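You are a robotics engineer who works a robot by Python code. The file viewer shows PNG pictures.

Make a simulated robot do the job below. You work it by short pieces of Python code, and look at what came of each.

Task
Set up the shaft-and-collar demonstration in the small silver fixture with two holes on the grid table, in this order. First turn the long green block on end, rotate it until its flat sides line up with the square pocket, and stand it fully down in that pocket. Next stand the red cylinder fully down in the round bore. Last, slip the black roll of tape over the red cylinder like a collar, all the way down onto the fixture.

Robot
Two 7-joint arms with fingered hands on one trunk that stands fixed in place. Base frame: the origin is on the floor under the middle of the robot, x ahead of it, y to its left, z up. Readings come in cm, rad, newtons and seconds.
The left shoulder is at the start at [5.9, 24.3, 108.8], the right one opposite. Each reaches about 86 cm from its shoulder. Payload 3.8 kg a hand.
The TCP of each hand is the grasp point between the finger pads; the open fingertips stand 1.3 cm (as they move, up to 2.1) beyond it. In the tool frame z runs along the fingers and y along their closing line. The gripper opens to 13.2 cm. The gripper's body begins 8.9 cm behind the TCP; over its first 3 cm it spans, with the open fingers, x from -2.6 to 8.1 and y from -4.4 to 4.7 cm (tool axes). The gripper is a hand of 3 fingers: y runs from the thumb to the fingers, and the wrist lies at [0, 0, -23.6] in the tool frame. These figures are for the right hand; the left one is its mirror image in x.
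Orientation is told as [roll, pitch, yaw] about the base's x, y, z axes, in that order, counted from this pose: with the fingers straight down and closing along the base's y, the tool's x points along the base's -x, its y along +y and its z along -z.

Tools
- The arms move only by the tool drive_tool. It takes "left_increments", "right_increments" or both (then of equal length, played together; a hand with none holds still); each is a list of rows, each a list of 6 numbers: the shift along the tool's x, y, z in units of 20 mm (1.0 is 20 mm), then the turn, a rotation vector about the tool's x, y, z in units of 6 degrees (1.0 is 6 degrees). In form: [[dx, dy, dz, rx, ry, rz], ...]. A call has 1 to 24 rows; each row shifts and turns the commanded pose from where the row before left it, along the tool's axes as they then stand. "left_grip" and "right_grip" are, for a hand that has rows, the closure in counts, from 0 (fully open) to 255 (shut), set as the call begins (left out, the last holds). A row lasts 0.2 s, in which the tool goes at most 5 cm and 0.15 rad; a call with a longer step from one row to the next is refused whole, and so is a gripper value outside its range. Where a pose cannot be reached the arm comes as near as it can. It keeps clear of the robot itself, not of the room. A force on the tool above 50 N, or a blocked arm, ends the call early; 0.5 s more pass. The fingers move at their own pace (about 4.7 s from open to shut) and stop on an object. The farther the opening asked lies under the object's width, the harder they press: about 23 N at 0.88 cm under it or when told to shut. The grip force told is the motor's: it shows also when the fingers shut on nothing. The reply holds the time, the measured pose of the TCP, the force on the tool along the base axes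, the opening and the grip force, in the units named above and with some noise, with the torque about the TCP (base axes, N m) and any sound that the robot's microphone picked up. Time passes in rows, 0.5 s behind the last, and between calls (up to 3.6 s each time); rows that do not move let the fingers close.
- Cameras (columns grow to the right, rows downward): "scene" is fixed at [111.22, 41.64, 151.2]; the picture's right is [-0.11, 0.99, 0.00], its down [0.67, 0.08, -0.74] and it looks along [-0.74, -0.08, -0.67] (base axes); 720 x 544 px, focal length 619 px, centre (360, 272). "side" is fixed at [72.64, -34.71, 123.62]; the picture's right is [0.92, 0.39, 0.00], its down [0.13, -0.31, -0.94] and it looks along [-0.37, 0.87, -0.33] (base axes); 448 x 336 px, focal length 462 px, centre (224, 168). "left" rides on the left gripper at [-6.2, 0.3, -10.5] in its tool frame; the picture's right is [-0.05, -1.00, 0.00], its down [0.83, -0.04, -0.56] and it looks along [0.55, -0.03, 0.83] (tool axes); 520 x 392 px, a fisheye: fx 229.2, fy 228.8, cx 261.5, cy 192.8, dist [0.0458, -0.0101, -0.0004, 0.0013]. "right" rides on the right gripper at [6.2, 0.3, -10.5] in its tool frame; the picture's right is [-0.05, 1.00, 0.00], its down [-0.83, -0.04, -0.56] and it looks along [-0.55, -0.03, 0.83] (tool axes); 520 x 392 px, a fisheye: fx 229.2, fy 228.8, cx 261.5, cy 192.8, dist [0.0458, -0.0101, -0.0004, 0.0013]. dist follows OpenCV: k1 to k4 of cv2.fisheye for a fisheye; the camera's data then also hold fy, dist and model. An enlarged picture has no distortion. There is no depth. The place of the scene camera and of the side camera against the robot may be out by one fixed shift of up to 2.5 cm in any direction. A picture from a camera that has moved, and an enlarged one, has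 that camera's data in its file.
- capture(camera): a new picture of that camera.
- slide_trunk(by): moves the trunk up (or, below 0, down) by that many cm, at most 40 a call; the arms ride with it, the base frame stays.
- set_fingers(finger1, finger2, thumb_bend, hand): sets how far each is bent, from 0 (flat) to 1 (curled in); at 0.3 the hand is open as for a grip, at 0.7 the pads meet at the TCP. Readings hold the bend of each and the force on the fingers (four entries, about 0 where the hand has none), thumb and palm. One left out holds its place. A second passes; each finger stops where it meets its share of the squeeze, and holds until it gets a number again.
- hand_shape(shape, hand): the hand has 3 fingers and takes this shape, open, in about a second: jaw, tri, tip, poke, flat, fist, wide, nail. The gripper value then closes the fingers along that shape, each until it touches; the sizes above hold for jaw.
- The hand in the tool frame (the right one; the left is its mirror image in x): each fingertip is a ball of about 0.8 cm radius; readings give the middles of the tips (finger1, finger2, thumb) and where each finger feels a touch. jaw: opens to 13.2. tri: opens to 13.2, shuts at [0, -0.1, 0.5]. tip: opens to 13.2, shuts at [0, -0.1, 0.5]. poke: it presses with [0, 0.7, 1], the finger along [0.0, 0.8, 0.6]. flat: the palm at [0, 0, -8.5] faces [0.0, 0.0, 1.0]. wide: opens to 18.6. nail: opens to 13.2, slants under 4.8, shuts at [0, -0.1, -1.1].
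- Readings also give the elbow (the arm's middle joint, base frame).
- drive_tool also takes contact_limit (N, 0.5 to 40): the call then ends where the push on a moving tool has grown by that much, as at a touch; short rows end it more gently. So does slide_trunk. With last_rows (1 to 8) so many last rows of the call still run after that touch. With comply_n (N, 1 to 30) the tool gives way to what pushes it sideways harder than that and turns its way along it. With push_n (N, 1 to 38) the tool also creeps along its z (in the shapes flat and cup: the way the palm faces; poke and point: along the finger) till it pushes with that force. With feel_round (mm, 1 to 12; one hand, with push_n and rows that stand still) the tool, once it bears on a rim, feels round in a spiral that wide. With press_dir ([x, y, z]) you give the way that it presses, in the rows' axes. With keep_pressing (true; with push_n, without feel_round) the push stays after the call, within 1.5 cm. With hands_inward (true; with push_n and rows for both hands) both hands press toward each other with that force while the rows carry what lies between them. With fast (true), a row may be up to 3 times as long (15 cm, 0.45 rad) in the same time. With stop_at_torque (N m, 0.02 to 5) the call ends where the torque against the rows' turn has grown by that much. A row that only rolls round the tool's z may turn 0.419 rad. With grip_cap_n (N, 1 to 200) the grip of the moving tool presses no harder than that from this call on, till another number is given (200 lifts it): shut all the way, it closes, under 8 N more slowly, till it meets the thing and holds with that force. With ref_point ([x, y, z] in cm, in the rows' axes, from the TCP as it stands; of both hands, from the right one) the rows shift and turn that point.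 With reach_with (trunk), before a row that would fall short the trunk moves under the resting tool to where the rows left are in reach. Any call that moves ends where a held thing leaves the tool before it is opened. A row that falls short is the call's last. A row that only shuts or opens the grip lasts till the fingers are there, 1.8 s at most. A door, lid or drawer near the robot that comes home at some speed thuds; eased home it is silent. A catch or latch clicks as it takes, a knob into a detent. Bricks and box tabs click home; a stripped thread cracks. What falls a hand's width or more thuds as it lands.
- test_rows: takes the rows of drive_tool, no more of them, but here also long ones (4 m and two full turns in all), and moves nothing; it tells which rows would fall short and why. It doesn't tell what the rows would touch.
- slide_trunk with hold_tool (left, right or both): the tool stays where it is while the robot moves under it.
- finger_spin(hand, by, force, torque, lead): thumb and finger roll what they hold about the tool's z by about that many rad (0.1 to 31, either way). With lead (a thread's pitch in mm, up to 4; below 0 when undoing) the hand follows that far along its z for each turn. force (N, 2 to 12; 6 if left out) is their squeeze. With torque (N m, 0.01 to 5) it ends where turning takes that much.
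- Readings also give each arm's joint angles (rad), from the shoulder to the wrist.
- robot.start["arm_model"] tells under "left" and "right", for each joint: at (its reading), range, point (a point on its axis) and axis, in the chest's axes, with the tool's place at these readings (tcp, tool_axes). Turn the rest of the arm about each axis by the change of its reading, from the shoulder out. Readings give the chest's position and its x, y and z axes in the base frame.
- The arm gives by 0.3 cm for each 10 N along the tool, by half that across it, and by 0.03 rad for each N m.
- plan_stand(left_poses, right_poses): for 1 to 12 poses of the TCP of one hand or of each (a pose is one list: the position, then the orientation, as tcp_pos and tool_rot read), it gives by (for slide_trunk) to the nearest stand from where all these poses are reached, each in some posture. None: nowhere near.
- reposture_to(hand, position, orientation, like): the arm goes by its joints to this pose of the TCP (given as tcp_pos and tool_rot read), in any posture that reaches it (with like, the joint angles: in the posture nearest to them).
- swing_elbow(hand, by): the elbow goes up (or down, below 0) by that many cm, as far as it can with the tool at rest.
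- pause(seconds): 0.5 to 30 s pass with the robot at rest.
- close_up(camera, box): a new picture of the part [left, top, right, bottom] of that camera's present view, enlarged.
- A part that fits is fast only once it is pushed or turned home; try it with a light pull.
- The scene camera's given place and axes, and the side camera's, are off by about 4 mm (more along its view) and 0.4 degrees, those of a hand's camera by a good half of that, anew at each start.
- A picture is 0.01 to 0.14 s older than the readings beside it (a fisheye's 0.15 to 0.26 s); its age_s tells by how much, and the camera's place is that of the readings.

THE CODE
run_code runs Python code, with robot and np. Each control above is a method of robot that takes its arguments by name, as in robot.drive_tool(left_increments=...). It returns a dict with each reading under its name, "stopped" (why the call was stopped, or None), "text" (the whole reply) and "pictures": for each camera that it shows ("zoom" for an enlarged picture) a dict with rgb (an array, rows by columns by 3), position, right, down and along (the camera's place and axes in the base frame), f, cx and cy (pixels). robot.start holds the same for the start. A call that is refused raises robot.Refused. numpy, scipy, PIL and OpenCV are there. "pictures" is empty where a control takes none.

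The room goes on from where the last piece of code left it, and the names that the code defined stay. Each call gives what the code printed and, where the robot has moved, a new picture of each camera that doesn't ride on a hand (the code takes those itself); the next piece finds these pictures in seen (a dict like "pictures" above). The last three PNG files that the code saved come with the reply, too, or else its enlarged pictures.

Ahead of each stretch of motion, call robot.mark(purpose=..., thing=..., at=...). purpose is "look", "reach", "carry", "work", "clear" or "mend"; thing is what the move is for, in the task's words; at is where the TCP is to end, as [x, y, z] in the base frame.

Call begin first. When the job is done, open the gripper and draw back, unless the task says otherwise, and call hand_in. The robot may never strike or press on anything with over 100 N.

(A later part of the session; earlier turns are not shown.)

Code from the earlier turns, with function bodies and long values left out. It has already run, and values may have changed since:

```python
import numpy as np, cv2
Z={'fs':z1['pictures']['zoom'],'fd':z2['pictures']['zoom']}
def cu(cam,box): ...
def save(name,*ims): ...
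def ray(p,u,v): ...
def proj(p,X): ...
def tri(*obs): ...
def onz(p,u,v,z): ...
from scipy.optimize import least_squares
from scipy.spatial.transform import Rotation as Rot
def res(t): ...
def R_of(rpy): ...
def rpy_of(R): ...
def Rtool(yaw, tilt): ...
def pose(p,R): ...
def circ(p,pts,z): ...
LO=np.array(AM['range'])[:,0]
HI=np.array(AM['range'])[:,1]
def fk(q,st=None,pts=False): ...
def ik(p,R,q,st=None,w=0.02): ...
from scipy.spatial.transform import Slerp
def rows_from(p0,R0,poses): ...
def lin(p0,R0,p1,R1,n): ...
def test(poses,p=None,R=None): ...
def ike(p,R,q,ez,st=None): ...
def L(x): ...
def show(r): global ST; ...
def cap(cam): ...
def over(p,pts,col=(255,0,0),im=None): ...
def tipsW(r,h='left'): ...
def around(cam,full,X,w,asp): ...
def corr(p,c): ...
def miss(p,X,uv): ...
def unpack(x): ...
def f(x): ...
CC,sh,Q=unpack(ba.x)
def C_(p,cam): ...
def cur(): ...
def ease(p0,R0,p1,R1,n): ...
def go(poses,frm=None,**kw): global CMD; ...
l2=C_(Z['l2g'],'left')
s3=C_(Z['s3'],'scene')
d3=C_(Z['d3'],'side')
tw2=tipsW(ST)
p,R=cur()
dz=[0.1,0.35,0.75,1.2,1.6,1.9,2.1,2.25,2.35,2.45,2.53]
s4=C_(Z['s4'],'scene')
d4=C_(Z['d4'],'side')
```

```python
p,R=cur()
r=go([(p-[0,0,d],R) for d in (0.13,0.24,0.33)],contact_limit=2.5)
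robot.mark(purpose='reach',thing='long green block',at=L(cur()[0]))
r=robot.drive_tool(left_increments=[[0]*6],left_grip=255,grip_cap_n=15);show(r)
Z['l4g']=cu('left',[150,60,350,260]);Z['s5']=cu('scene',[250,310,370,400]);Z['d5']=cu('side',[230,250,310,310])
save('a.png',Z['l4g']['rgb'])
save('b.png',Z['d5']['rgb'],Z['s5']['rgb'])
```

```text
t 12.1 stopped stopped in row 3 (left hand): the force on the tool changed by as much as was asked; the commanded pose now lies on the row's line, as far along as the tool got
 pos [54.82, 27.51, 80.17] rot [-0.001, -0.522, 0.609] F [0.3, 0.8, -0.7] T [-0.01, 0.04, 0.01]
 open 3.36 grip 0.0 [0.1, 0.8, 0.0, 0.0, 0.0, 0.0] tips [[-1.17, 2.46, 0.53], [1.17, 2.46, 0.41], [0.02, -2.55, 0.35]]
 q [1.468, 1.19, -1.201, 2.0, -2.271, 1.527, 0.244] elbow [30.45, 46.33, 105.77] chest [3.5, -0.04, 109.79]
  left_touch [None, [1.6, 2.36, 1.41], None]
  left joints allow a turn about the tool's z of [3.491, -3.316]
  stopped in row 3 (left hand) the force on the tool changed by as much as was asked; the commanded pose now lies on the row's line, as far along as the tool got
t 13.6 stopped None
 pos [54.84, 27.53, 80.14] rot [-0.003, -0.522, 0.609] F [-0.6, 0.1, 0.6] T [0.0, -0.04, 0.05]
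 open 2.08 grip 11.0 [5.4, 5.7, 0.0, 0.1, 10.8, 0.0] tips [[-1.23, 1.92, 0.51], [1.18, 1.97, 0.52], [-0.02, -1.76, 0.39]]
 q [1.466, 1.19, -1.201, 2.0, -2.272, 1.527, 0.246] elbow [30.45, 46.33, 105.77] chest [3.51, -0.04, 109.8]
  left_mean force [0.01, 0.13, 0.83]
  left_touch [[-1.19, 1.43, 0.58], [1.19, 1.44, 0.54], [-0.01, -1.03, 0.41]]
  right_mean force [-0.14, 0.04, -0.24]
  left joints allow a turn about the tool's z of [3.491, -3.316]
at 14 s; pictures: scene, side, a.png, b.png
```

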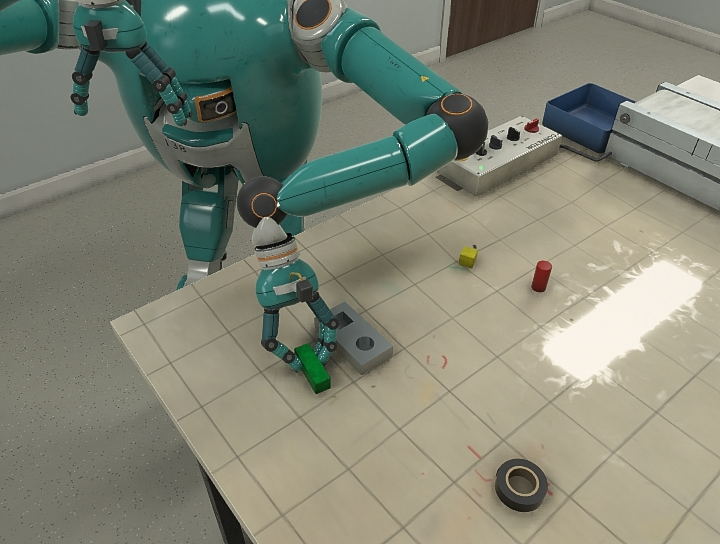

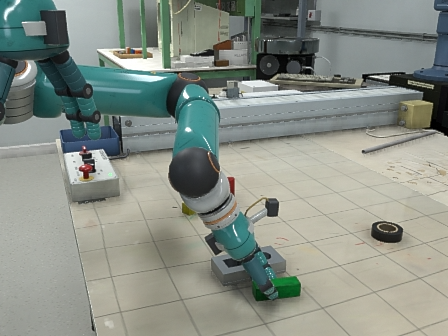

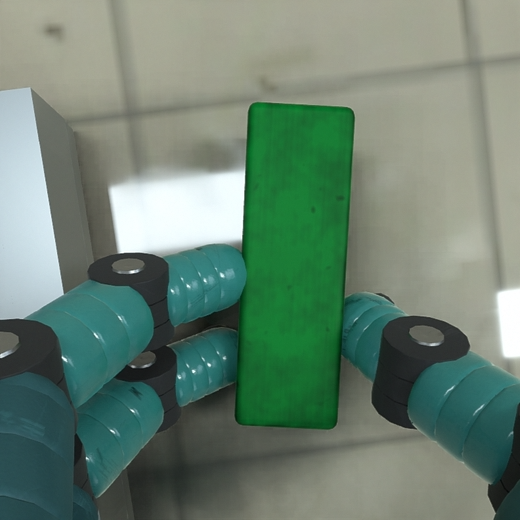

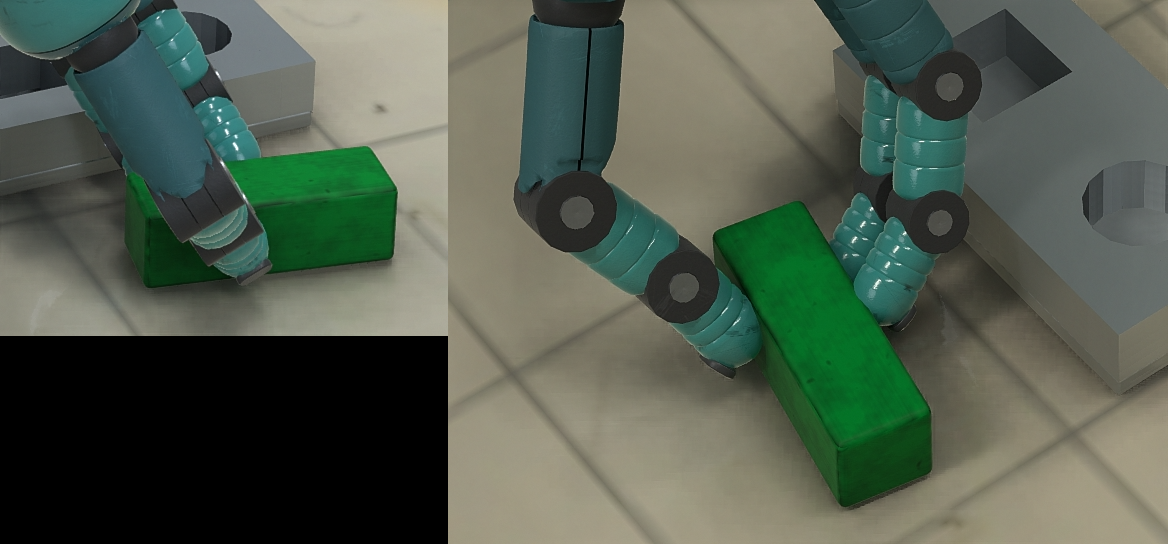

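```python
p,R=cur();Rgrip=R
pts=[(235,426),(337,429),(355,107),(248,101)]
for z in (80.4,80.5,80.6):
    X=np.array([onz(Z['l4g'],*uv,z) for uv in pts]);print(z,X.mean(0),[round(float(np.linalg.norm(X[i]-X[(i+1)%4])),3) for i in range(4)])
X=np.array([onz(Z['l4g'],*uv,80.5) for uv in pts]);a=X[2]+X[3]-X[0]-X[1];a/=np.linalg.norm(a);print(np.degrees(np.arctan2(a[1],a[0])))
bb=R.T@(X.mean(0)-[0,0,1.22]+3.75*a-p);print(bb);bb[1]=0.1
sq=np.array([47.1,31.45,80.4]);fyaw=44.7
Ri=Rtool(fyaw+90,-60)
pend=sq+[0,0,1.6]-Ri@bb;print(pend)
def prof(n,k0,k1,ramp):
    v=np.array([max(0,min(1,(k-k0+1)/ramp,(k1-k+1)/ramp)) if k0<=k<=k1 else 0 for k in range(1,n+1)]);return np.clip(np.cumsum(v)/v.sum(),0,1)
sl=Slerp([0,1],Rot.from_matrix([R,Ri]))
u=prof(24,4,24,4);up=prof(24,1,9,4);dn=prof(24,17,24,3);top=89.5
path=[(np.array([*(p[:2]+(pend-p)[:2]*u[k]),p[2]+(top-p[2])*up[k]+(pend[2]-top)*dn[k]]),sl(u[k]).as_matrix()) for k in range(24)]
q=np.array(ST['left_joint angles'])
for pp,RR in path:
    q,e=ik(pp,RR,q);print(pp,pp+RR@bb,(pp+RR@[-8.1,0,-8.9])[2].round(1),q,fk(q,pts=True)[2][3])
print(np.abs(np.linalg.norm(np.array(rows_from(p,R,path))[:,3:],axis=1)).max()*6,test(path,p,R)['text'])
```

```text
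80.4 [55.74 28.25 80.4 ] [2.434, 7.484, 2.45, 7.502]
80.5 [55.73 28.25 80.5 ] [2.414, 7.42, 2.43, 7.438]
80.6 [55.72 28.24 80.6 ] [2.393, 7.357, 2.409, 7.374]
34.76542844701712
[-3.81  0.08  3.18]
[46.57 32.13 86.89]
[54.84 27.53 80.53] [58.8  30.4  79.67] 92.3 [ 1.47  1.2  -1.2   2.01 -2.26  1.53  0.24] [ 30.59  46.5  106.04]
[54.84 27.53 81.31] [58.8  30.4  80.45] 93.1 [ 1.48  1.21 -1.19  2.01 -2.25  1.54  0.24] [ 30.58  46.57 106.43]
[54.84 27.53 82.48] [58.8  30.4  81.62] 94.2 [ 1.5   1.22 -1.18  2.02 -2.22  1.56  0.23] [ 30.57  46.66 107.01]
[54.73 27.59 84.04] [58.63 30.52 83.1 ] 95.7 [ 1.52  1.24 -1.15  2.04 -2.17  1.57  0.23] [ 30.31  46.99 107.83]
[54.5  27.72 85.6 ] [58.28 30.74 84.5 ] 97.2 [ 1.53  1.27 -1.11  2.04 -2.11  1.56  0.25] [ 29.8   47.53 108.67]
[54.15 27.91 87.16] [57.76 31.04 85.81] 98.5 [ 1.53  1.31 -1.06  2.05 -2.03  1.55  0.28] [ 29.01  48.26 109.55]
[53.69 28.17 88.33] [57.05 31.41 86.64] 99.3 [ 1.52  1.36 -1.01  2.04 -1.94  1.51  0.33] [ 27.87  49.19 110.29]
[53.23 28.42 89.11] [56.33 31.73 87.08] 99.6 [ 1.5   1.41 -0.97  2.04 -1.86  1.46  0.37] [ 26.63  50.09 110.88]
[52.77 28.68 89.5 ] [55.61 31.99 87.12] 99.3 [ 1.46  1.46 -0.93  2.04 -1.79  1.39  0.42] [ 25.3   50.96 111.36]
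[52.31 28.93 89.5 ] [54.88 32.2  86.78] 98.6 [ 1.42  1.51 -0.91  2.04 -1.72  1.32  0.46] [ 23.89  51.78 111.77]
[51.85 29.19 89.5 ] [54.15 32.36 86.45] 97.8 [ 1.38  1.56 -0.88  2.04 -1.65  1.23  0.5 ] [ 22.4   52.53 112.27]
[51.39 29.44 89.5 ] [53.44 32.47 86.13] 96.9 [ 1.33  1.61 -0.87  2.04 -1.58  1.14  0.54] [ 20.87  53.19 112.9 ]
[50.94 29.7  89.5 ] [52.73 32.52 85.83] 96.0 [ 1.28  1.67 -0.86  2.04 -1.51  1.04  0.57] [ 19.34  53.73 113.65]
[50.48 29.96 89.5 ] [52.04 32.54 85.56] 95.0 [ 1.23  1.72 -0.85  2.05 -1.42  0.93  0.58] [ 17.84  54.13 114.52]
[50.02 30.21 89.5 ] [51.36 32.51 85.31] 94.0 [ 1.18  1.78 -0.86  2.05 -1.33  0.82  0.59] [ 16.42  54.39 115.47]
[49.56 30.47 89.5 ] [50.7  32.44 85.09] 93.0 [ 1.14  1.83 -0.88  2.06 -1.22  0.71  0.57] [ 15.13  54.52 116.47]
[49.1  30.72 89.35] [50.07 32.34 84.76] 91.8 [ 1.09  1.88 -0.9   2.07 -1.09  0.59  0.53] [ 14.03  54.54 117.4 ]
[48.64 30.98 89.06] [49.46 32.21 84.33] 90.5 [ 1.05  1.92 -0.94  2.08 -0.92  0.48  0.44] [ 13.16  54.49 118.17]
[48.18 31.23 88.63] [48.88 32.06 83.79] 89.1 [ 1.03  1.95 -1.    2.09 -0.69  0.39  0.28] [ 12.52  54.44 118.71]
[47.72 31.49 88.19] [48.33 31.89 83.29] 87.7 [ 1.05  1.97 -1.1   2.1  -0.37  0.31  0.03] [ 12.04  54.42 119.01]
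[47.26 31.74 87.76] [47.82 31.72 82.83] 86.4 [ 1.1   1.98 -1.23  2.12  0.02  0.28 -0.3 ] [ 11.66  54.47 119.06]
[46.92 31.93 87.32] [47.45 31.58 82.4 ] 85.3 [ 1.15  1.98 -1.33  2.13  0.34  0.29 -0.57] [ 11.49  54.54 118.91]
[46.69 32.06 87.03] [47.21 31.49 82.13] 84.7 [ 1.16  1.98 -1.39  2.13  0.53  0.3  -0.74] [ 11.43  54.59 118.78]
[46.57 32.13 86.89] [47.1  31.45 82.  ] 84.3 [ 1.17  1.98 -1.42  2.13  0.62  0.32 -0.81] [ 11.42  54.61 118.71]
6.984968462845481 every row is in reach
left fingertips at the last pose, as now bent (base frame): [[44.9, 30.8, 85.5], [45.8, 29.9, 87.6], [47.9, 33.0, 86.6]]
at 14 s; pictures: scene, side
```

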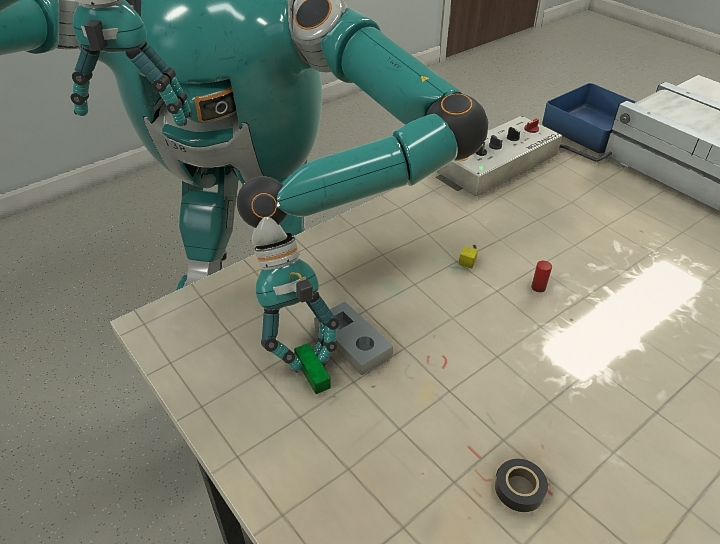

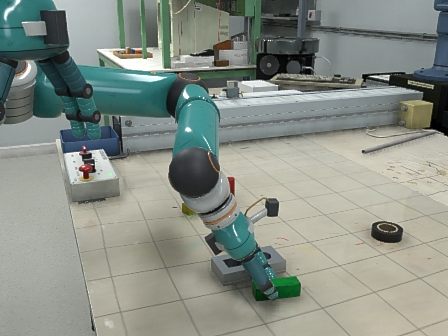

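```python
robot.mark(purpose='carry',thing='long green block',at=L(pend-[0,0,3.6]))
r=go(path)
Z['l5']=cap('left');Z['l5g']=cu('left',[150,30,370,250]);Z['s6']=cu('scene',[275,255,425,368]);Z['d6']=cu('side',[180,200,300,290])
save('a.png',Z['l5']['rgb'],Z['l5g']['rgb'])
save('b.png',Z['d6']['rgb'],Z['s6']['rgb'])
```

```text
t 18.8 stopped None
 pos [46.54, 32.05, 86.76] rot [-0.02, 1.041, 2.334] F [0.1, -0.2, -0.1] T [0.03, -0.02, 0.01]
 open 2.07 grip 10.8 [5.4, 5.3, 0.0, 0.0, 10.7, 0.1] tips [[-1.23, 1.92, 0.51], [1.18, 1.97, 0.52], [-0.02, -1.76, 0.39]]
 q [1.038, 1.981, -1.281, 2.145, 0.681, 0.3, -0.871] elbow [11.52, 54.84, 118.95] chest [3.51, -0.03, 109.8]
  left_touch [[-1.19, 1.4, 0.5], [1.08, 1.41, 0.48], [0.03, -1.09, 0.37]]
  left joints allow a turn about the tool's z of [2.094, -3.84]
at 19 s; pictures: scene, side, a.png, b.png
```

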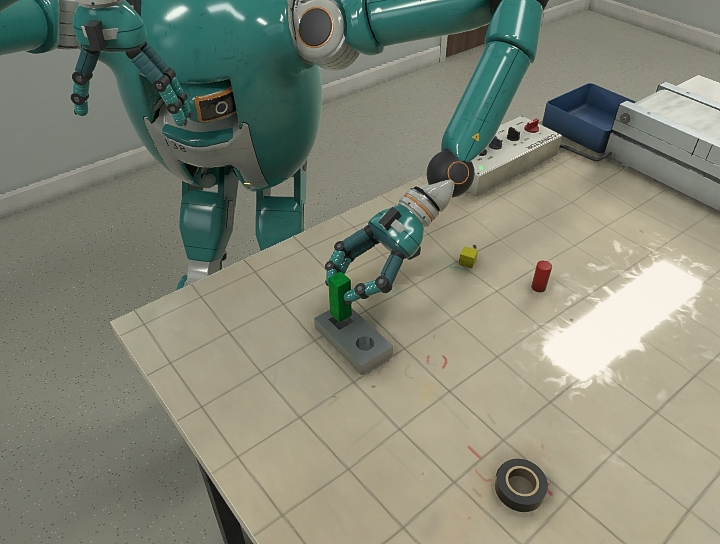

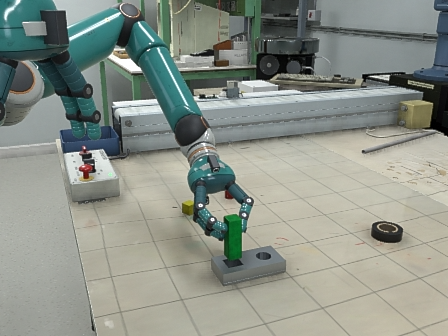

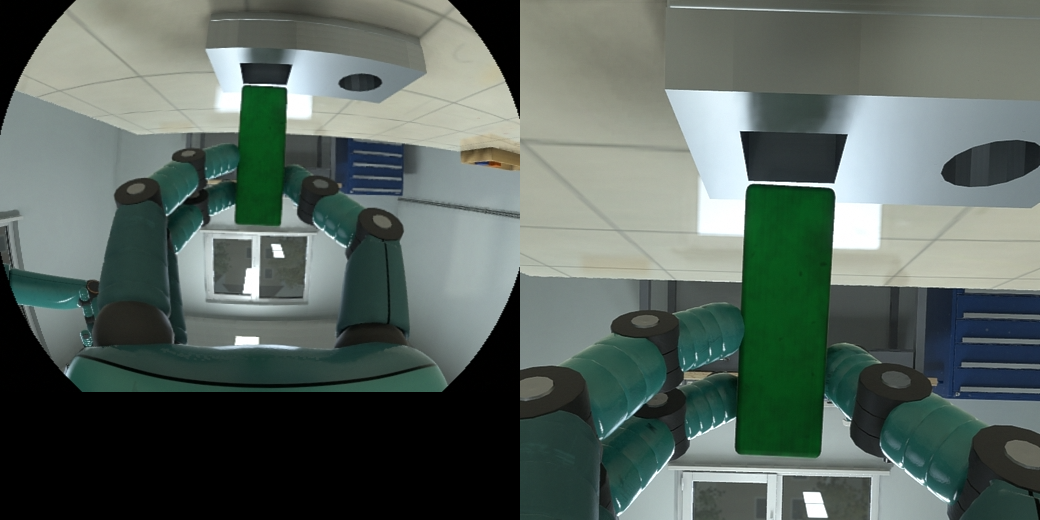

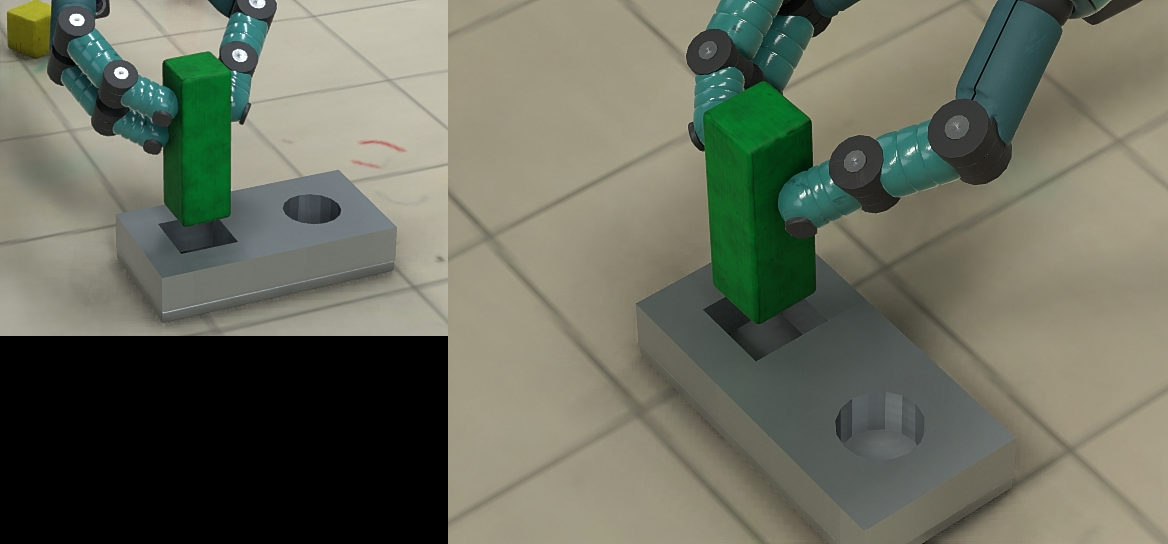

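```python
from scipy.spatial import ConvexHull
def contour(im,kind):
    a=im.astype(float);r_,g_,b_=a[...,0],a[...,1],a[...,2]
    if kind=='g': m=(g_>1.5*r_+8)&(g_>1.5*b_+3)
    if kind=='r': m=(r_>1.7*g_+8)&(r_>1.6*b_+5)
    m=cv2.morphologyEx(m.astype(np.uint8),cv2.MORPH_CLOSE,np.ones((3,3)))
    c=max(cv2.findContours(m,cv2.RETR_EXTERNAL,cv2.CHAIN_APPROX_NONE)[0],key=cv2.contourArea)[:,0].astype(float)
    return c[::3]
sph=np.array([[np.cos(a)*np.cos(b),np.sin(a)*np.cos(b),np.sin(b)] for a in np.linspace(0,np.pi/2,4) for b in np.linspace(0,np.pi/2,4)])
def boxpts(w,h,rr=0.15):
    return np.concatenate([(np.array([w/2-rr,w/2-rr,h/2-rr])+rr*sph)*[i,j,k] for i in(-1,1) for j in(-1,1) for k in(-1,1)])+[0,0,h/2]
def sil(p,X,c):
    E=ConvexHull(proj(p,X)).equations;return (c@E[:,:2].T+E[:,2]).max(1)
def fitbox(views,x0):
    cs=[contour(p['rgb'],'g') for p in views]
    def f(x):
        Rb=Rot.from_rotvec([x[3],x[4],0]).as_matrix()@Rot.from_euler('z',x[5]).as_matrix()
        X=boxpts(x[6],x[7])@Rb.T+x[:3];return np.concatenate([sil(p,X,c) for p,c in zip(views,cs)])
    r_=least_squares(f,x0,loss='soft_l1');r_=least_squares(f,r_.x,loss='cauchy',f_scale=.7);return r_.x,np.median(np.abs(r_.fun))
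sqc=np.mean([Q[k] for k in('sq1','sq2','sq3','sq4')],0)
x,e=fitbox([C_(Z['s6'],'scene'),C_(Z['d6'],'side')],[47.2,31.4,82,0,0,.78,2.45,7.5]);print(x[:3],np.degrees(x[3:6]),x[6:],e,'pocket',sqc)
v=Q['fixC']+Q['fixD']-Q['fixA']-Q['fixB'];print(np.degrees(np.arctan2(v[1],v[0])))
p,R=cur();print(p+R@bb,np.degrees(Rot.from_matrix(R@Ri.T).as_rotvec()))
# hand camera: pose of the fixture from its corners
hp={'sq1':(220,131),'sq4':(328,134),'sq3':(317,183),'sq2':(227,180),'fixA':(145,89),'fixB':(188,198),'fixC':(512,208)}
def f(t): return np.concatenate([proj(Z['l5g'],Rot.from_rotvec(t[3:]).apply(Q[k]-sqc)+t[:3])[0]-uv for k,uv in hp.items()])
r_=least_squares(f,[*sqc,0,0,0]);print(r_.x[:3],np.degrees(r_.x[3:]),r_.fun)
```

```text
[47.2  31.36 81.53] [ 0.81 -1.18 45.08] [2.43 7.59] 0.3472948164678229 pocket [47.26 31.37 80.33]
44.717646544635116
[47.08 31.43 81.87] [ 0.66 -0.17  0.02]
[47.1  31.43 80.48] [-0.67  0.2   1.2 ] [ 0.3  -0.19  0.95  0.37 -2.6   0.02  0.13 -0.27 -0.13 -0.06  0.74  0.24
  0.46 -0.12]
at 19 s; pictures: none, as the robot has not moved
```

```python
p,R=cur();b0=p+R@bb
R1=Rot.from_rotvec(np.radians([-0.7,0.8,-0.2])).as_matrix()@R
sl=Slerp([0,1],Rot.from_matrix([R,R1]))
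dz=[0.2,0.5,0.8,1.1,1.35,1.65,2.0,2.35,2.65,2.85,3.0,3.1,3.2,3.3,3.4,3.5,3.6,3.7]
path=[]
for i,d in enumerate(dz):
    u=min(1,(i+1)/3);RR=sl(u).as_matrix();path.append((b0+u*np.array([0.05,0.01,0])-[0,0,d]-RR@bb,RR))
robot.mark(purpose='carry',thing='long green block',at=L(path[12][0]))
r=go(path,contact_limit=4)
Z['l6g']=cu('left',[150,30,370,250]);Z['s7']=cu('scene',[275,255,425,368]);Z['d7']=cu('side',[180,200,300,290])
save('a.png',Z['l6g']['rgb'])
save('b.png',Z['d7']['rgb'],Z['s7']['rgb'])
print('floor',tri((C_(Z['fs'],'scene'),351,143),(C_(Z['l1f'],'left'),275,427)))
```

```text
t 22.2 stopped stopped in row 14 (left hand): the force on the tool changed by as much as was asked; the commanded pose now lies on the row's line, as far along as the tool got
 pos [46.35, 32.13, 83.82] rot [0.024, 1.046, 2.368] F [0.1, -0.6, 1.7] T [0.01, -0.01, 0.01]
 open 2.16 grip 12.2 [6.0, 5.5, 0.0, 0.1, 11.6, 0.1] tips [[-1.23, 1.92, 0.51], [1.18, 1.97, 0.52], [-0.02, -1.76, 0.39]]
 q [0.998, 1.906, -1.3, 2.087, 0.728, 0.33, -0.956] elbow [12.68, 54.94, 116.99] chest [3.5, -0.04, 109.8]
  left_touch [[-1.11, 1.27, 0.38], [1.2, 1.29, 0.46], [0.01, -1.17, 0.37]]
  left joints allow a turn about the tool's z of [2.094, -3.84]
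  stopped in row 14 (left hand) the force on the tool changed by as much as was asked; the commanded pose now lies on the row's line, as far along as the tool got
floor (array([45.15, 31.46, 78.46]), [np.float64(0.06245209244213539), np.float64(0.06245209244212892)])
at 22 s; pictures: scene, side, a.png, b.png
```

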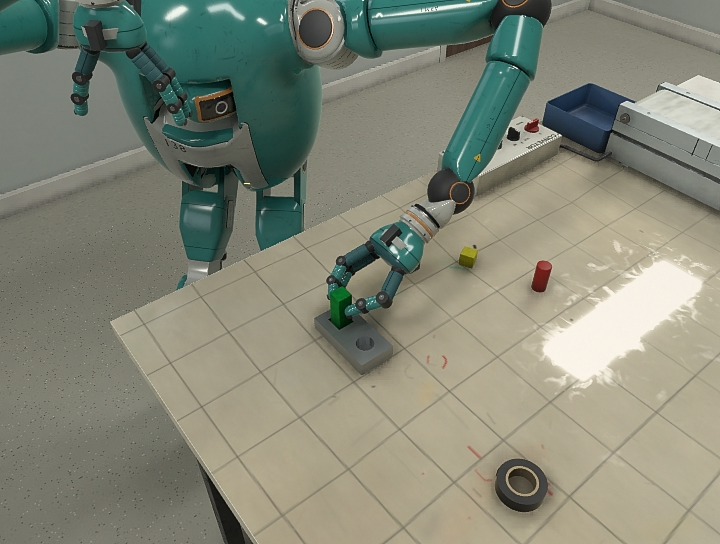

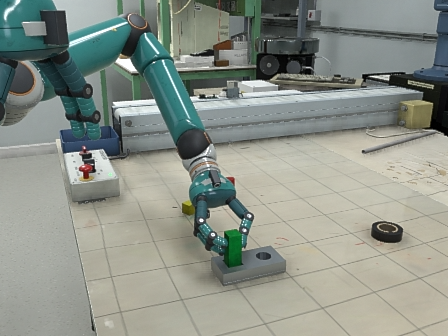

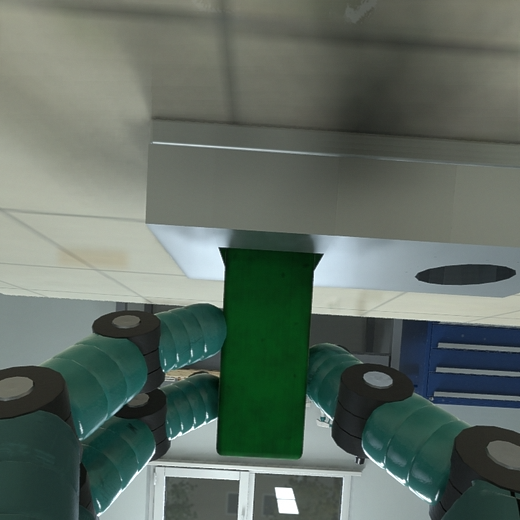

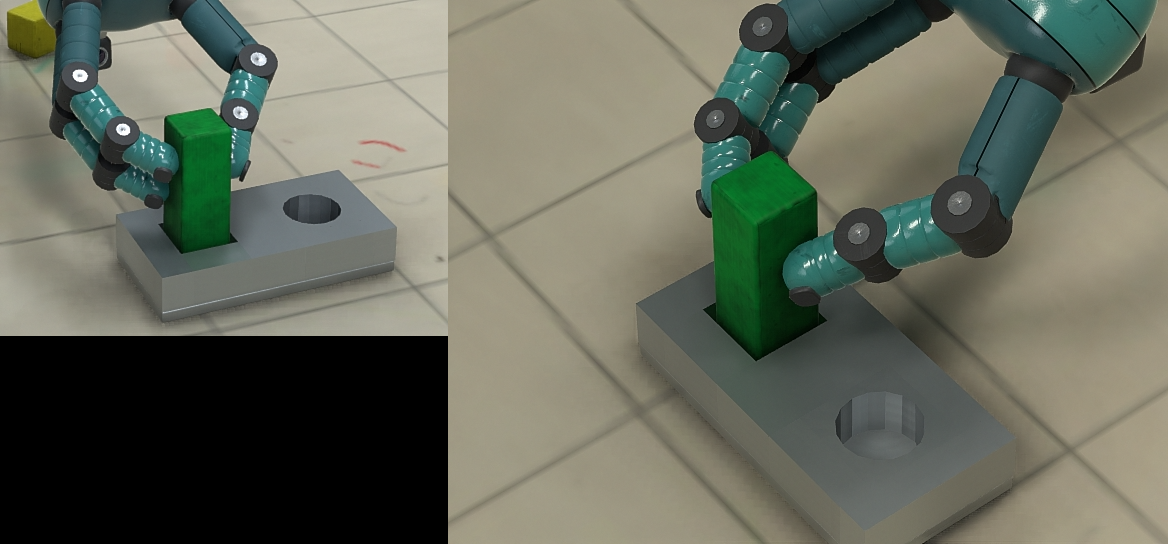

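```python
a=tri((C_(Z['s6'],'scene'),304,150),(C_(Z['d6'],'side'),183,68))[0];b=tri((C_(Z['s7'],'scene'),312,222),(C_(Z['d7'],'side'),185,127))[0];print(a,b,'bottom',81.53-(a-b)[2])
def cylpts(r_,h,rr=0.1):
    t=np.linspace(0,2*np.pi,48,endpoint=False)
    return np.concatenate([np.stack([ra*np.cos(t),ra*np.sin(t),0*t+z],1) for ra,z in ((r_-rr,0),(r_-.3*rr,.3*rr),(r_,rr),(r_,h-rr),(r_-.3*rr,h-.3*rr),(r_-rr,h))])
views=[C_(Z['cs'],'scene'),C_(Z['cd'],'side')];cs=[contour(v['rgb'],'r') for v in views]
r_=least_squares(lambda x:np.concatenate([sil(v,cylpts(x[3],x[4])+x[:3],c) for v,c in zip(views,cs)]),[33.5,63.5,78,1.25,5],loss='soft_l1');print('cyl',r_.x,np.median(np.abs(r_.fun)))
cyl=r_.x
p,R=cur();Rc=Rtool(90,0);pc=np.array([33.45,63.55,87.5])
def bez(pts,u):
    pts=[np.array(a,float) for a in pts]
    while len(pts)>1: pts=[a+(b-a)*u for a,b in zip(pts,pts[1:])]
    return pts[0]
sl=Slerp([0,1],Rot.from_matrix([R,Rc]))
u=prof(20,1,20,6);ur=prof(20,4,20,4)
pathc=[(bez([p,p-4*R[:,2]+[0,0,9],pc+[2,-6,7],pc],a),sl(b).as_matrix()) for a,b in zip(u,ur)]
rest=lin(pc,Rc,pc-[0,0,5],Rc,2)+lin(pc-[0,0,5],Rc,pc+[0,0,2],Rc,2)+lin(pc+[0,0,2],Rc,[51.4,35.7,87],Rtool(45,0),10)
q=np.array(ST['left_joint angles'])
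for pp,RR in pathc+rest:
    q,e=ik(pp,RR,q);print(pp,(pp+RR@[-8.1,0,-8.9]),q,round(e,2),fk(q,pts=True)[2][3])
print(test(pathc+[rest[1],rest[3],rest[-1]],p,R)['text'])
```

```text
[46.88 31.19 88.35] [46.95 31.39 85.26] bottom 78.4326455720081
cyl [33.5  63.54 77.78  1.16  5.27] 0.7960361448833879
[46.27 32.22 84.18] [38.   40.59 81.63] [ 1.    1.92 -1.3   2.09  0.72  0.34 -0.94] 0.0 [ 12.51  54.87 117.21]
[46.09 32.45 84.88] [37.83 40.81 82.33] [ 1.    1.94 -1.3   2.1   0.7   0.35 -0.91] 0.0 [ 12.11  54.76 117.84]
[45.79 32.89 85.87] [37.53 41.26 83.32] [ 1.    1.98 -1.29  2.11  0.67  0.36 -0.87] 0.0 [ 11.51  54.58 118.76]
[45.34 33.66 87.07] [37.17 42.18 84.73] [ 0.97  2.03 -1.25  2.11  0.57  0.39 -0.76] 0.0 [ 10.73  54.23 120.07]
[44.7 34.9 88.4] [36.71 43.7  86.48] [ 0.92  2.09 -1.18  2.1   0.45  0.43 -0.63] 0.0 [  9.9   53.64 121.78]
[43.83 36.74 89.73] [36.15 45.92 88.45] [ 0.86  2.16 -1.11  2.07  0.32  0.51 -0.51] 0.0 [  9.18  52.74 123.79]
[42.88 38.88 90.79] [35.66 48.5  90.39] [ 0.79  2.22 -1.04  2.03  0.21  0.6  -0.42] 0.0 [  8.81  51.74 125.62]
[41.87 41.27 91.58] [35.14 51.24 92.08] [ 0.74  2.27 -1.01  1.97  0.13  0.69 -0.39] 0.0 [  8.65  50.85 127.01]
[40.82 43.84 92.12] [34.63 54.07 93.52] [ 0.7   2.3  -0.98  1.9   0.06  0.78 -0.38] 0.0 [  8.65  50.18 127.96]
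[39.75 46.52 92.41] [34.13 56.92 94.71] [ 0.67  2.32 -0.97  1.84 -0.01  0.85 -0.39] 0.0 [  8.8   49.74 128.53]
[38.68 49.25 92.46] [33.68 59.72 95.65] [ 0.64  2.33 -0.96  1.77 -0.07  0.92 -0.41] 0.0 [  9.07  49.52 128.78]
[37.65 51.96 92.28] [33.27 62.41 96.35] [ 0.6   2.33 -0.95  1.7  -0.14  0.97 -0.44] 0.0 [  9.42  49.47 128.78]
[36.66 54.59 91.87] [32.94 64.92 96.79] [ 0.57  2.33 -0.94  1.64 -0.21  1.   -0.47] 0.0 [  9.84  49.57 128.59]
[35.75 57.06 91.25] [32.7  67.18 97.  ] [ 0.53  2.31 -0.93  1.59 -0.28  1.02 -0.5 ] 0.0 [ 10.28  49.75 128.27]
[34.93 59.31 90.42] [32.56 69.14 96.95] [ 0.5   2.3  -0.91  1.55 -0.35  1.02 -0.53] 0.0 [ 10.74  49.97 127.86]
[34.34 60.97 89.58] [32.65 70.41 96.85] [ 0.46  2.29 -0.88  1.54 -0.43  1.   -0.54] 0.0 [ 11.21  50.06 127.61]
[33.93 62.14 88.81] [32.93 71.1  96.78] [ 0.41  2.29 -0.85  1.55 -0.51  0.97 -0.54] 0.0 [ 11.69  49.99 127.56]
[33.67 62.89 88.18] [33.17 71.45 96.63] [ 0.37  2.29 -0.82  1.56 -0.57  0.94 -0.53] 0.0 [ 12.09  49.92 127.53]
[33.52 63.34 87.73] [33.35 71.6  96.48] [ 0.35  2.29 -0.8   1.57 -0.61  0.92 -0.52] 0.0 [ 12.38  49.85 127.52]
[33.45 63.55 87.5 ] [33.45 71.65 96.4 ] [ 0.33  2.29 -0.78  1.57 -0.64  0.91 -0.51] 0.0 [ 12.54  49.82 127.51]
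[33.45 63.55 85.  ] [33.45 71.65 93.9 ] [ 0.29  2.24 -0.75  1.57 -0.68  0.87 -0.48] 0.0 [ 12.85  50.71 126.09]
[33.45 63.55 82.5 ] [33.45 71.65 91.4 ] [ 0.25  2.18 -0.71  1.57 -0.74  0.84 -0.44] 0.0 [ 13.02  51.66 124.45]
[33.45 63.55 86.  ] [33.45 71.65 94.9 ] [ 0.32  2.26 -0.77  1.57 -0.67  0.89 -0.49] 0.0 [ 12.66  50.4  126.64]
[33.45 63.55 89.5 ] [33.45 71.65 98.4 ] [ 0.37  2.32 -0.81  1.57 -0.62  0.95 -0.52] 0.0 [ 12.11  49.23 128.43]
[35.25 60.77 89.25] [35.88 68.84 98.15] [ 0.33  2.33 -0.7   1.62 -0.67  0.94 -0.49] 0.0 [ 12.69  48.97 128.58]
[37.04 57.98 89.  ] [38.31 65.98 97.9 ] [ 0.28  2.33 -0.59  1.67 -0.72  0.93 -0.45] 0.0 [ 13.44  48.78 128.52]
[38.84 55.2  88.75] [40.73 63.07 97.65] [ 0.21  2.32 -0.45  1.7  -0.76  0.93 -0.42] 0.0 [ 14.43  48.58 128.34]
[40.63 52.41 88.5 ] [43.13 60.11 97.4 ] [ 0.1   2.33 -0.3   1.71 -0.79  0.93 -0.4 ] 0.0 [ 15.78  48.14 128.2 ]
[42.42 49.62 88.25] [45.52 57.11 97.15] [-0.02  2.36 -0.15  1.72 -0.78  0.92 -0.4 ] 0.0 [ 17.51  47.24 128.25]
[44.22 46.84 88.  ] [47.9  54.06 96.9 ] [-0.14  2.41 -0.02  1.71 -0.76  0.9  -0.42] 0.0 [ 19.46  45.94 128.38]
[46.02 44.05 87.75] [50.25 50.96 96.65] [-0.24  2.47  0.09  1.69 -0.73  0.89 -0.45] 0.0 [ 21.44  44.42 128.41]
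[47.81 41.27 87.5 ] [52.57 47.82 96.4 ] [-0.32  2.53  0.19  1.66 -0.7   0.88 -0.49] 0.0 [ 23.36  42.78 128.28]
[49.6  38.48 87.25] [54.87 44.64 96.15] [-0.41  2.57  0.32  1.61 -0.73  0.91 -0.49] 0.0 [ 24.96  41.84 127.49]
[51.4 35.7 87. ] [57.13 41.43 95.9 ] [-0.54  2.57  0.52  1.56 -0.82  0.97 -0.46] 0.0 [ 26.35  41.78 125.79]
every row is in reach
left fingertips at the last pose, as now bent (base frame): [[51.1, 37.8, 86.4], [49.4, 36.1, 86.4], [52.8, 34.4, 86.5]]
at 22 s; pictures: scene, side
```

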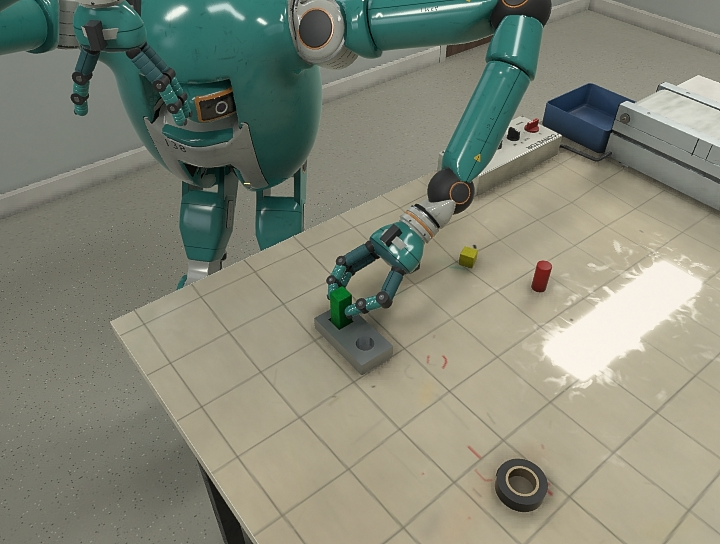

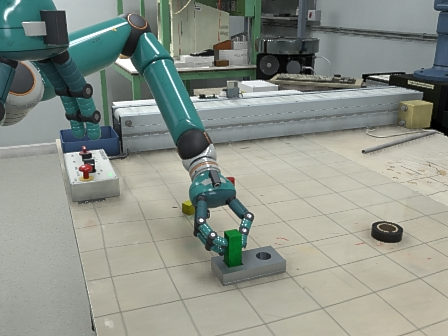

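```python
p,R=cur();pr=p-4*R[:,2]+[0,0,4]
ret=[(bez([p,p-3*R[:,2]+[0,0,1],pr],a),R) for a in prof(6,1,6,2)]
q=np.array(ST['left_joint angles'])
for pp,RR in ret:q,e=ik(pp,RR,q)
pc=np.array([33.45,63.55,87.0])
qc,e=ike(pc,Rc,np.array([0.3,1.5,-0.2,1.6,-1.5,1.4,0]),113);print(qc,e)
for s in np.linspace(0,1,9):
    X,RR,PP=fk(q+(qc-q)*s,pts=True);print(X,X+RR@[-8.1,0,-8.9],PP[3])
q=qc
for pp,RR in rest:
    q,e=ik(pp,RR,q);print(pp,q,round(e,2),fk(q,pts=True)[2][3])
```

```text
[-0.51  1.6   0.81  1.53 -1.45  1.48 -0.14] 3.254295729777496e-06
[43.94 34.62 89.82] [35.68 42.99 87.27] [  8.9   53.28 122.75]
[43.76 31.4  90.33] [38.26 41.76 87.63] [ 10.87  53.62 121.53]
[42.67 29.69 89.94] [39.96 41.19 87.65] [ 12.14  54.04 119.9 ]
[41.44 30.02 88.82] [41.09 41.97 87.5 ] [ 12.65  54.53 118.07]
[40.56 32.58 87.24] [41.82 44.54 87.42] [ 12.36  55.05 116.25]
[40.01 37.41 85.63] [42.   49.09 87.76] [ 11.3   55.57 114.65]
[39.27 44.48 84.58] [41.13 55.54 88.96] [  9.55  56.01 113.48]
[37.41 53.46 84.8 ] [38.48 63.39 91.51] [  7.23  56.3  112.88]
[33.45 63.55 87.  ] [33.45 71.65 95.9 ] [  4.51  56.37 112.99]
[33.45 63.55 85.  ] [-0.51  1.61  0.74  1.53 -1.45  1.41 -0.15] 0.0 [  4.73  56.38 112.9 ]
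[33.45 63.55 82.5 ] [-0.49  1.63  0.64  1.52 -1.43  1.33 -0.15] 0.0 [  5.2   56.38 112.83]
[33.45 63.55 86.  ] [-0.51  1.61  0.78  1.53 -1.45  1.45 -0.14] 0.0 [  4.59  56.38 112.85]
[33.45 63.55 89.5 ] [-0.51  1.6   0.89  1.52 -1.46  1.56 -0.14] 0.0 [  4.42  56.36 113.04]
[35.25 60.77 89.25] [-0.5   1.65  0.85  1.58 -1.44  1.53 -0.13] 0.0 [  5.69  56.25 113.81]
[37.04 57.98 89.  ] [-0.49  1.71  0.81  1.62 -1.4   1.48 -0.13] 0.0 [  7.28  56.   114.87]
[38.84 55.2  88.75] [-0.49  1.78  0.77  1.66 -1.36  1.42 -0.13] 0.0 [  9.17  55.53 116.21]
[40.63 52.41 88.5 ] [-0.5   1.87  0.74  1.68 -1.31  1.36 -0.14] 0.0 [ 11.35  54.76 117.76]
[42.42 49.62 88.25] [-0.53  1.97  0.73  1.68 -1.26  1.29 -0.16] 0.0 [ 13.73  53.66 119.3 ]
[44.22 46.84 88.  ] [-0.56  2.07  0.73  1.68 -1.21  1.23 -0.18] 0.0 [ 16.22  52.28 120.62]
[46.02 44.05 87.75] [-0.6   2.17  0.75  1.67 -1.17  1.18 -0.21] 0.0 [ 18.7   50.68 121.61]
[47.81 41.27 87.5 ] [-0.65  2.26  0.78  1.64 -1.12  1.14 -0.25] 0.0 [ 21.12  48.9  122.26]
[49.6  38.48 87.25] [-0.69  2.35  0.81  1.6  -1.09  1.12 -0.3 ] 0.0 [ 23.43  46.99 122.58]
[51.4 35.7 87. ] [-0.73  2.44  0.84  1.55 -1.05  1.11 -0.35] 0.0 [ 25.61  44.96 122.61]
at 22 s; pictures: none, as the robot has not moved
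```

```python
qr=np.array(ST['left_joint angles'])
for pp,RR in ret:qr,e=ik(pp,RR,qr)
def ik1(p,R,q,j,val):
    def f(x):
        X,RR=fk(x);return np.concatenate([X-p,30*Rot.from_matrix(RR@R.T).as_rotvec(),0.005*(x-q),[3*(x[j]-val)]])
    r_=least_squares(f,np.clip(q,LO+1e-3,HI-1e-3),bounds=(LO,HI));return r_.x,np.linalg.norm(r_.fun[:6])
sols=[]
for q2 in (1.1,2.1):
  for q1 in (0,0.3,0.6,0.9,1.2,1.5,1.8,2.1):
    qq,e=ik1(pc,Rc,np.array([q1,q2,0.3-q1,1.6,-1.5,1.4,0]),0,q1);q=qq
    for pp,RR in rest:q,e2=ik(pp,RR,q)
    mid=np.array([fk(qr+(qq-qr)*s)[0] for s in (.15,.3,.5,.75)])
    sols.append(qq);print(len(sols)-1,qq,round(e,2),fk(qq,pts=True)[2][3],'->',q,fk(q,pts=True)[2][3][2].round());print('      ',mid.ravel().round(1))
```

```text
0 [-0.    1.36  0.7   1.56 -1.78  1.83 -0.16] 0.0 [  5.36  56.15 103.49] -> [ 1.1   1.15 -0.32  1.69 -1.85  1.94 -0.2 ] 101.0
       [43.4 28.3 92.  41.3 25.9 92.2 40.2 29.3 90.  41.1 43.1 86.9]
1 [ 0.18  1.23  0.73  1.56 -1.96  2.01 -0.21] 0.05 [ 7.26 55.05 99.06] -> [ 1.08  1.09 -0.24  1.69 -1.91  2.01 -0.23] 99.0
       [43.2 27.1 92.9 40.7 24.4 93.5 40.3 28.3 91.2 42.6 43.2 88.3]
2 [ 0.19  1.23  0.73  1.56 -1.97  2.01 -0.22] 0.18 [ 7.39 55.03 99.04] -> [ 1.08  1.09 -0.24  1.69 -1.91  2.01 -0.23] 99.0
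       [43.2 27.1 92.9 40.8 24.4 93.5 40.4 28.3 91.2 42.7 43.3 88.3]
3 [ 0.2   1.23  0.72  1.55 -1.97  2.01 -0.22] 0.32 [ 7.53 55.02 99.03] -> [ 1.08  1.09 -0.24  1.69 -1.91  2.01 -0.23] 99.0
       [43.3 27.1 92.9 40.9 24.5 93.5 40.5 28.4 91.2 42.8 43.4 88.3]
4 [ 0.2   1.23  0.72  1.55 -1.97  2.01 -0.22] 0.45 [ 7.67 55.01 99.01] -> [ 1.08  1.09 -0.24  1.69 -1.91  2.01 -0.23] 99.0
       [43.3 27.2 92.9 40.9 24.5 93.5 40.6 28.5 91.2 43.  43.5 88.3]
5 [ 1.5   2.13 -1.56  1.61 -1.16  1.18 -0.25] 0.0 [  7.05  54.05 120.99] -> [ 1.71  1.5  -1.33  1.72 -1.44  1.42 -0.17] 115.0
       [43.6 35.8 90.5 42.5 37.8 90.1 40.4 42.4 88.5 37.3 51.6 86.5]
6 [ 1.8   2.14 -1.78  1.6  -1.25  1.24 -0.22] 0.0 [  6.35  54.51 119.5 ] -> [ 1.92  1.51 -1.6   1.72 -1.38  1.33 -0.18] 117.0
       [43.6 35.6 90.9 42.5 37.6 90.7 40.4 42.2 89.1 37.3 51.5 86.9]
7 [ 2.1   2.16 -2.    1.6  -1.33  1.31 -0.2 ] 0.0 [  5.72  54.9  117.74] -> [ 2.12  1.49 -1.87  1.72 -1.31  1.24 -0.2 ] 120.0
       [43.7 35.6 91.4 42.5 37.5 91.5 40.3 42.1 89.9 37.2 51.5 87.4]
8 [-0.    1.36  0.7   1.56 -1.78  1.83 -0.16] 0.0 [  5.36  56.15 103.49] -> [ 1.1   1.15 -0.32  1.69 -1.85  1.94 -0.2 ] 101.0
       [43.4 28.3 92.  41.3 25.9 92.2 40.2 29.3 90.  41.1 43.1 86.9]
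9 [ 0.3   2.29 -0.77  1.57 -0.62  0.89 -0.52] 0.0 [ 12.84  49.82 127.39] -> [-0.54  2.57  0.52  1.56 -0.82  0.97 -0.46] 126.0
       [43.3 37.9 88.8 42.1 41.4 87.7 40.  46.7 86.3 36.8 54.6 85.5]
10 [ 0.6   2.21 -0.92  1.59 -0.83  0.98 -0.39] 0.0 [ 10.43  51.61 125.52] -> [ 1.23  1.33 -0.61  1.7  -1.67  1.74 -0.16] 106.0
       [43.4 36.9 89.3 42.3 39.8 88.3 40.3 44.7 86.8 37.1 53.2 85.6]
11 [ 0.9   2.16 -1.11  1.6  -0.97  1.05 -0.32] 0.0 [  8.92  52.72 123.87] -> [ 1.35  1.4  -0.81  1.71 -1.59  1.63 -0.16] 109.0
       [43.5 36.4 89.7 42.4 38.8 88.9 40.4 43.6 87.3 37.3 52.3 85.9]
12 [ 1.2   2.14 -1.33  1.6  -1.07  1.12 -0.28] 0.0 [  7.87  53.49 122.4 ] -> [ 1.52  1.46 -1.06  1.71 -1.51  1.52 -0.16] 112.0
       [43.5 36.  90.1 42.5 38.2 89.5 40.4 42.8 87.9 37.3 51.8 86.2]
13 [ 1.5   2.13 -1.56  1.61 -1.16  1.18 -0.25] 0.0 [  7.05  54.05 120.99] -> [ 1.71  1.5  -1.33  1.72 -1.44  1.42 -0.17] 115.0
       [43.6 35.8 90.5 42.5 37.8 90.1 40.4 42.4 88.5 37.3 51.6 86.5]
14 [ 1.8   2.14 -1.78  1.6  -1.25  1.24 -0.22] 0.0 [  6.35  54.51 119.5 ] -> [ 1.92  1.51 -1.6   1.72 -1.38  1.33 -0.18] 117.0
       [43.6 35.6 90.9 42.5 37.6 90.7 40.4 42.2 89.1 37.3 51.5 86.9]
15 [ 2.1   2.16 -2.    1.6  -1.33  1.31 -0.2 ] 0.0 [  5.72  54.9  117.74] -> [ 2.12  1.49 -1.87  1.72 -1.31  1.24 -0.2 ] 120.0
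       [43.7 35.6 91.4 42.5 37.5 91.5 40.3 42.1 89.9 37.2 51.5 87.4]
at 22 s; pictures: none, as the robot has not moved
```

```python
p,R=cur()
robot.mark(purpose='clear',thing='long green block',at=L(pr))
r=go([(p,R)]*4+ret,left_grip=165)
assert r['stopped'] is None and r['left_opening']>3.8
robot.mark(purpose='reach',thing='red cylinder',at=[33.45,63.55,82.5])
r=robot.reposture_to(hand='left',position=L(pc),orientation=L(rpy_of(Rc)),like=L(sols[13]));show(r)
Z['l7']=cap('left');Z['l7g']=cu('left',[170,60,350,240]);Z['s8']=cu('scene',[485,205,605,296]);Z['d8']=cu('side',[190,145,270,205])
save('a.png',Z['l7']['rgb'],Z['l7g']['rgb'])
save('b.png',Z['d8']['rgb'],Z['s8']['rgb'])
Z['s9']=cu('scene',[275,255,425,368]);Z['d9']=cu('side',[180,200,300,290])
save('c.png',Z['d9']['rgb'],Z['s9']['rgb'])
```

```text
t 25.4 stopped None
 pos [44.13, 34.43, 89.81] rot [0.024, 1.046, 2.37] F [0.5, 0.6, 0.2] T [-0.02, -0.03, 0.02]
 open 4.63 grip 0.2 [0.1, 0.0, 0.1, 0.0, 0.1, 0.1] tips [[-1.2, 3.08, 0.55], [1.2, 3.09, 0.54], [0.0, -3.22, 0.36]]
 q [0.97, 2.124, -1.25, 2.155, 0.611, 0.449, -0.754] elbow [8.93, 53.24, 122.42] chest [3.51, -0.04, 109.8]
  left joints allow a turn about the tool's z of [3.316, -4.189]
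t 28.3 stopped None
 pos [33.34, 63.55, 87.01] rot [0.0, 0.001, 1.566] F [-0.3, 0.1, -0.5] T [0.0, 0.0, 0.0]
 open 4.65 grip 0.1 [0.0, 0.0, 0.1, 0.0, 0.0, 0.1] tips [[-1.2, 3.08, 0.55], [1.2, 3.09, 0.54], [0.0, -3.22, 0.36]]
 q [1.388, 2.128, -1.468, 1.602, -1.131, 1.155, -0.262] elbow [7.42, 53.84, 121.54] chest [3.51, -0.04, 109.81]
at 28 s; pictures: scene, side, a.png, b.png, c.png
```

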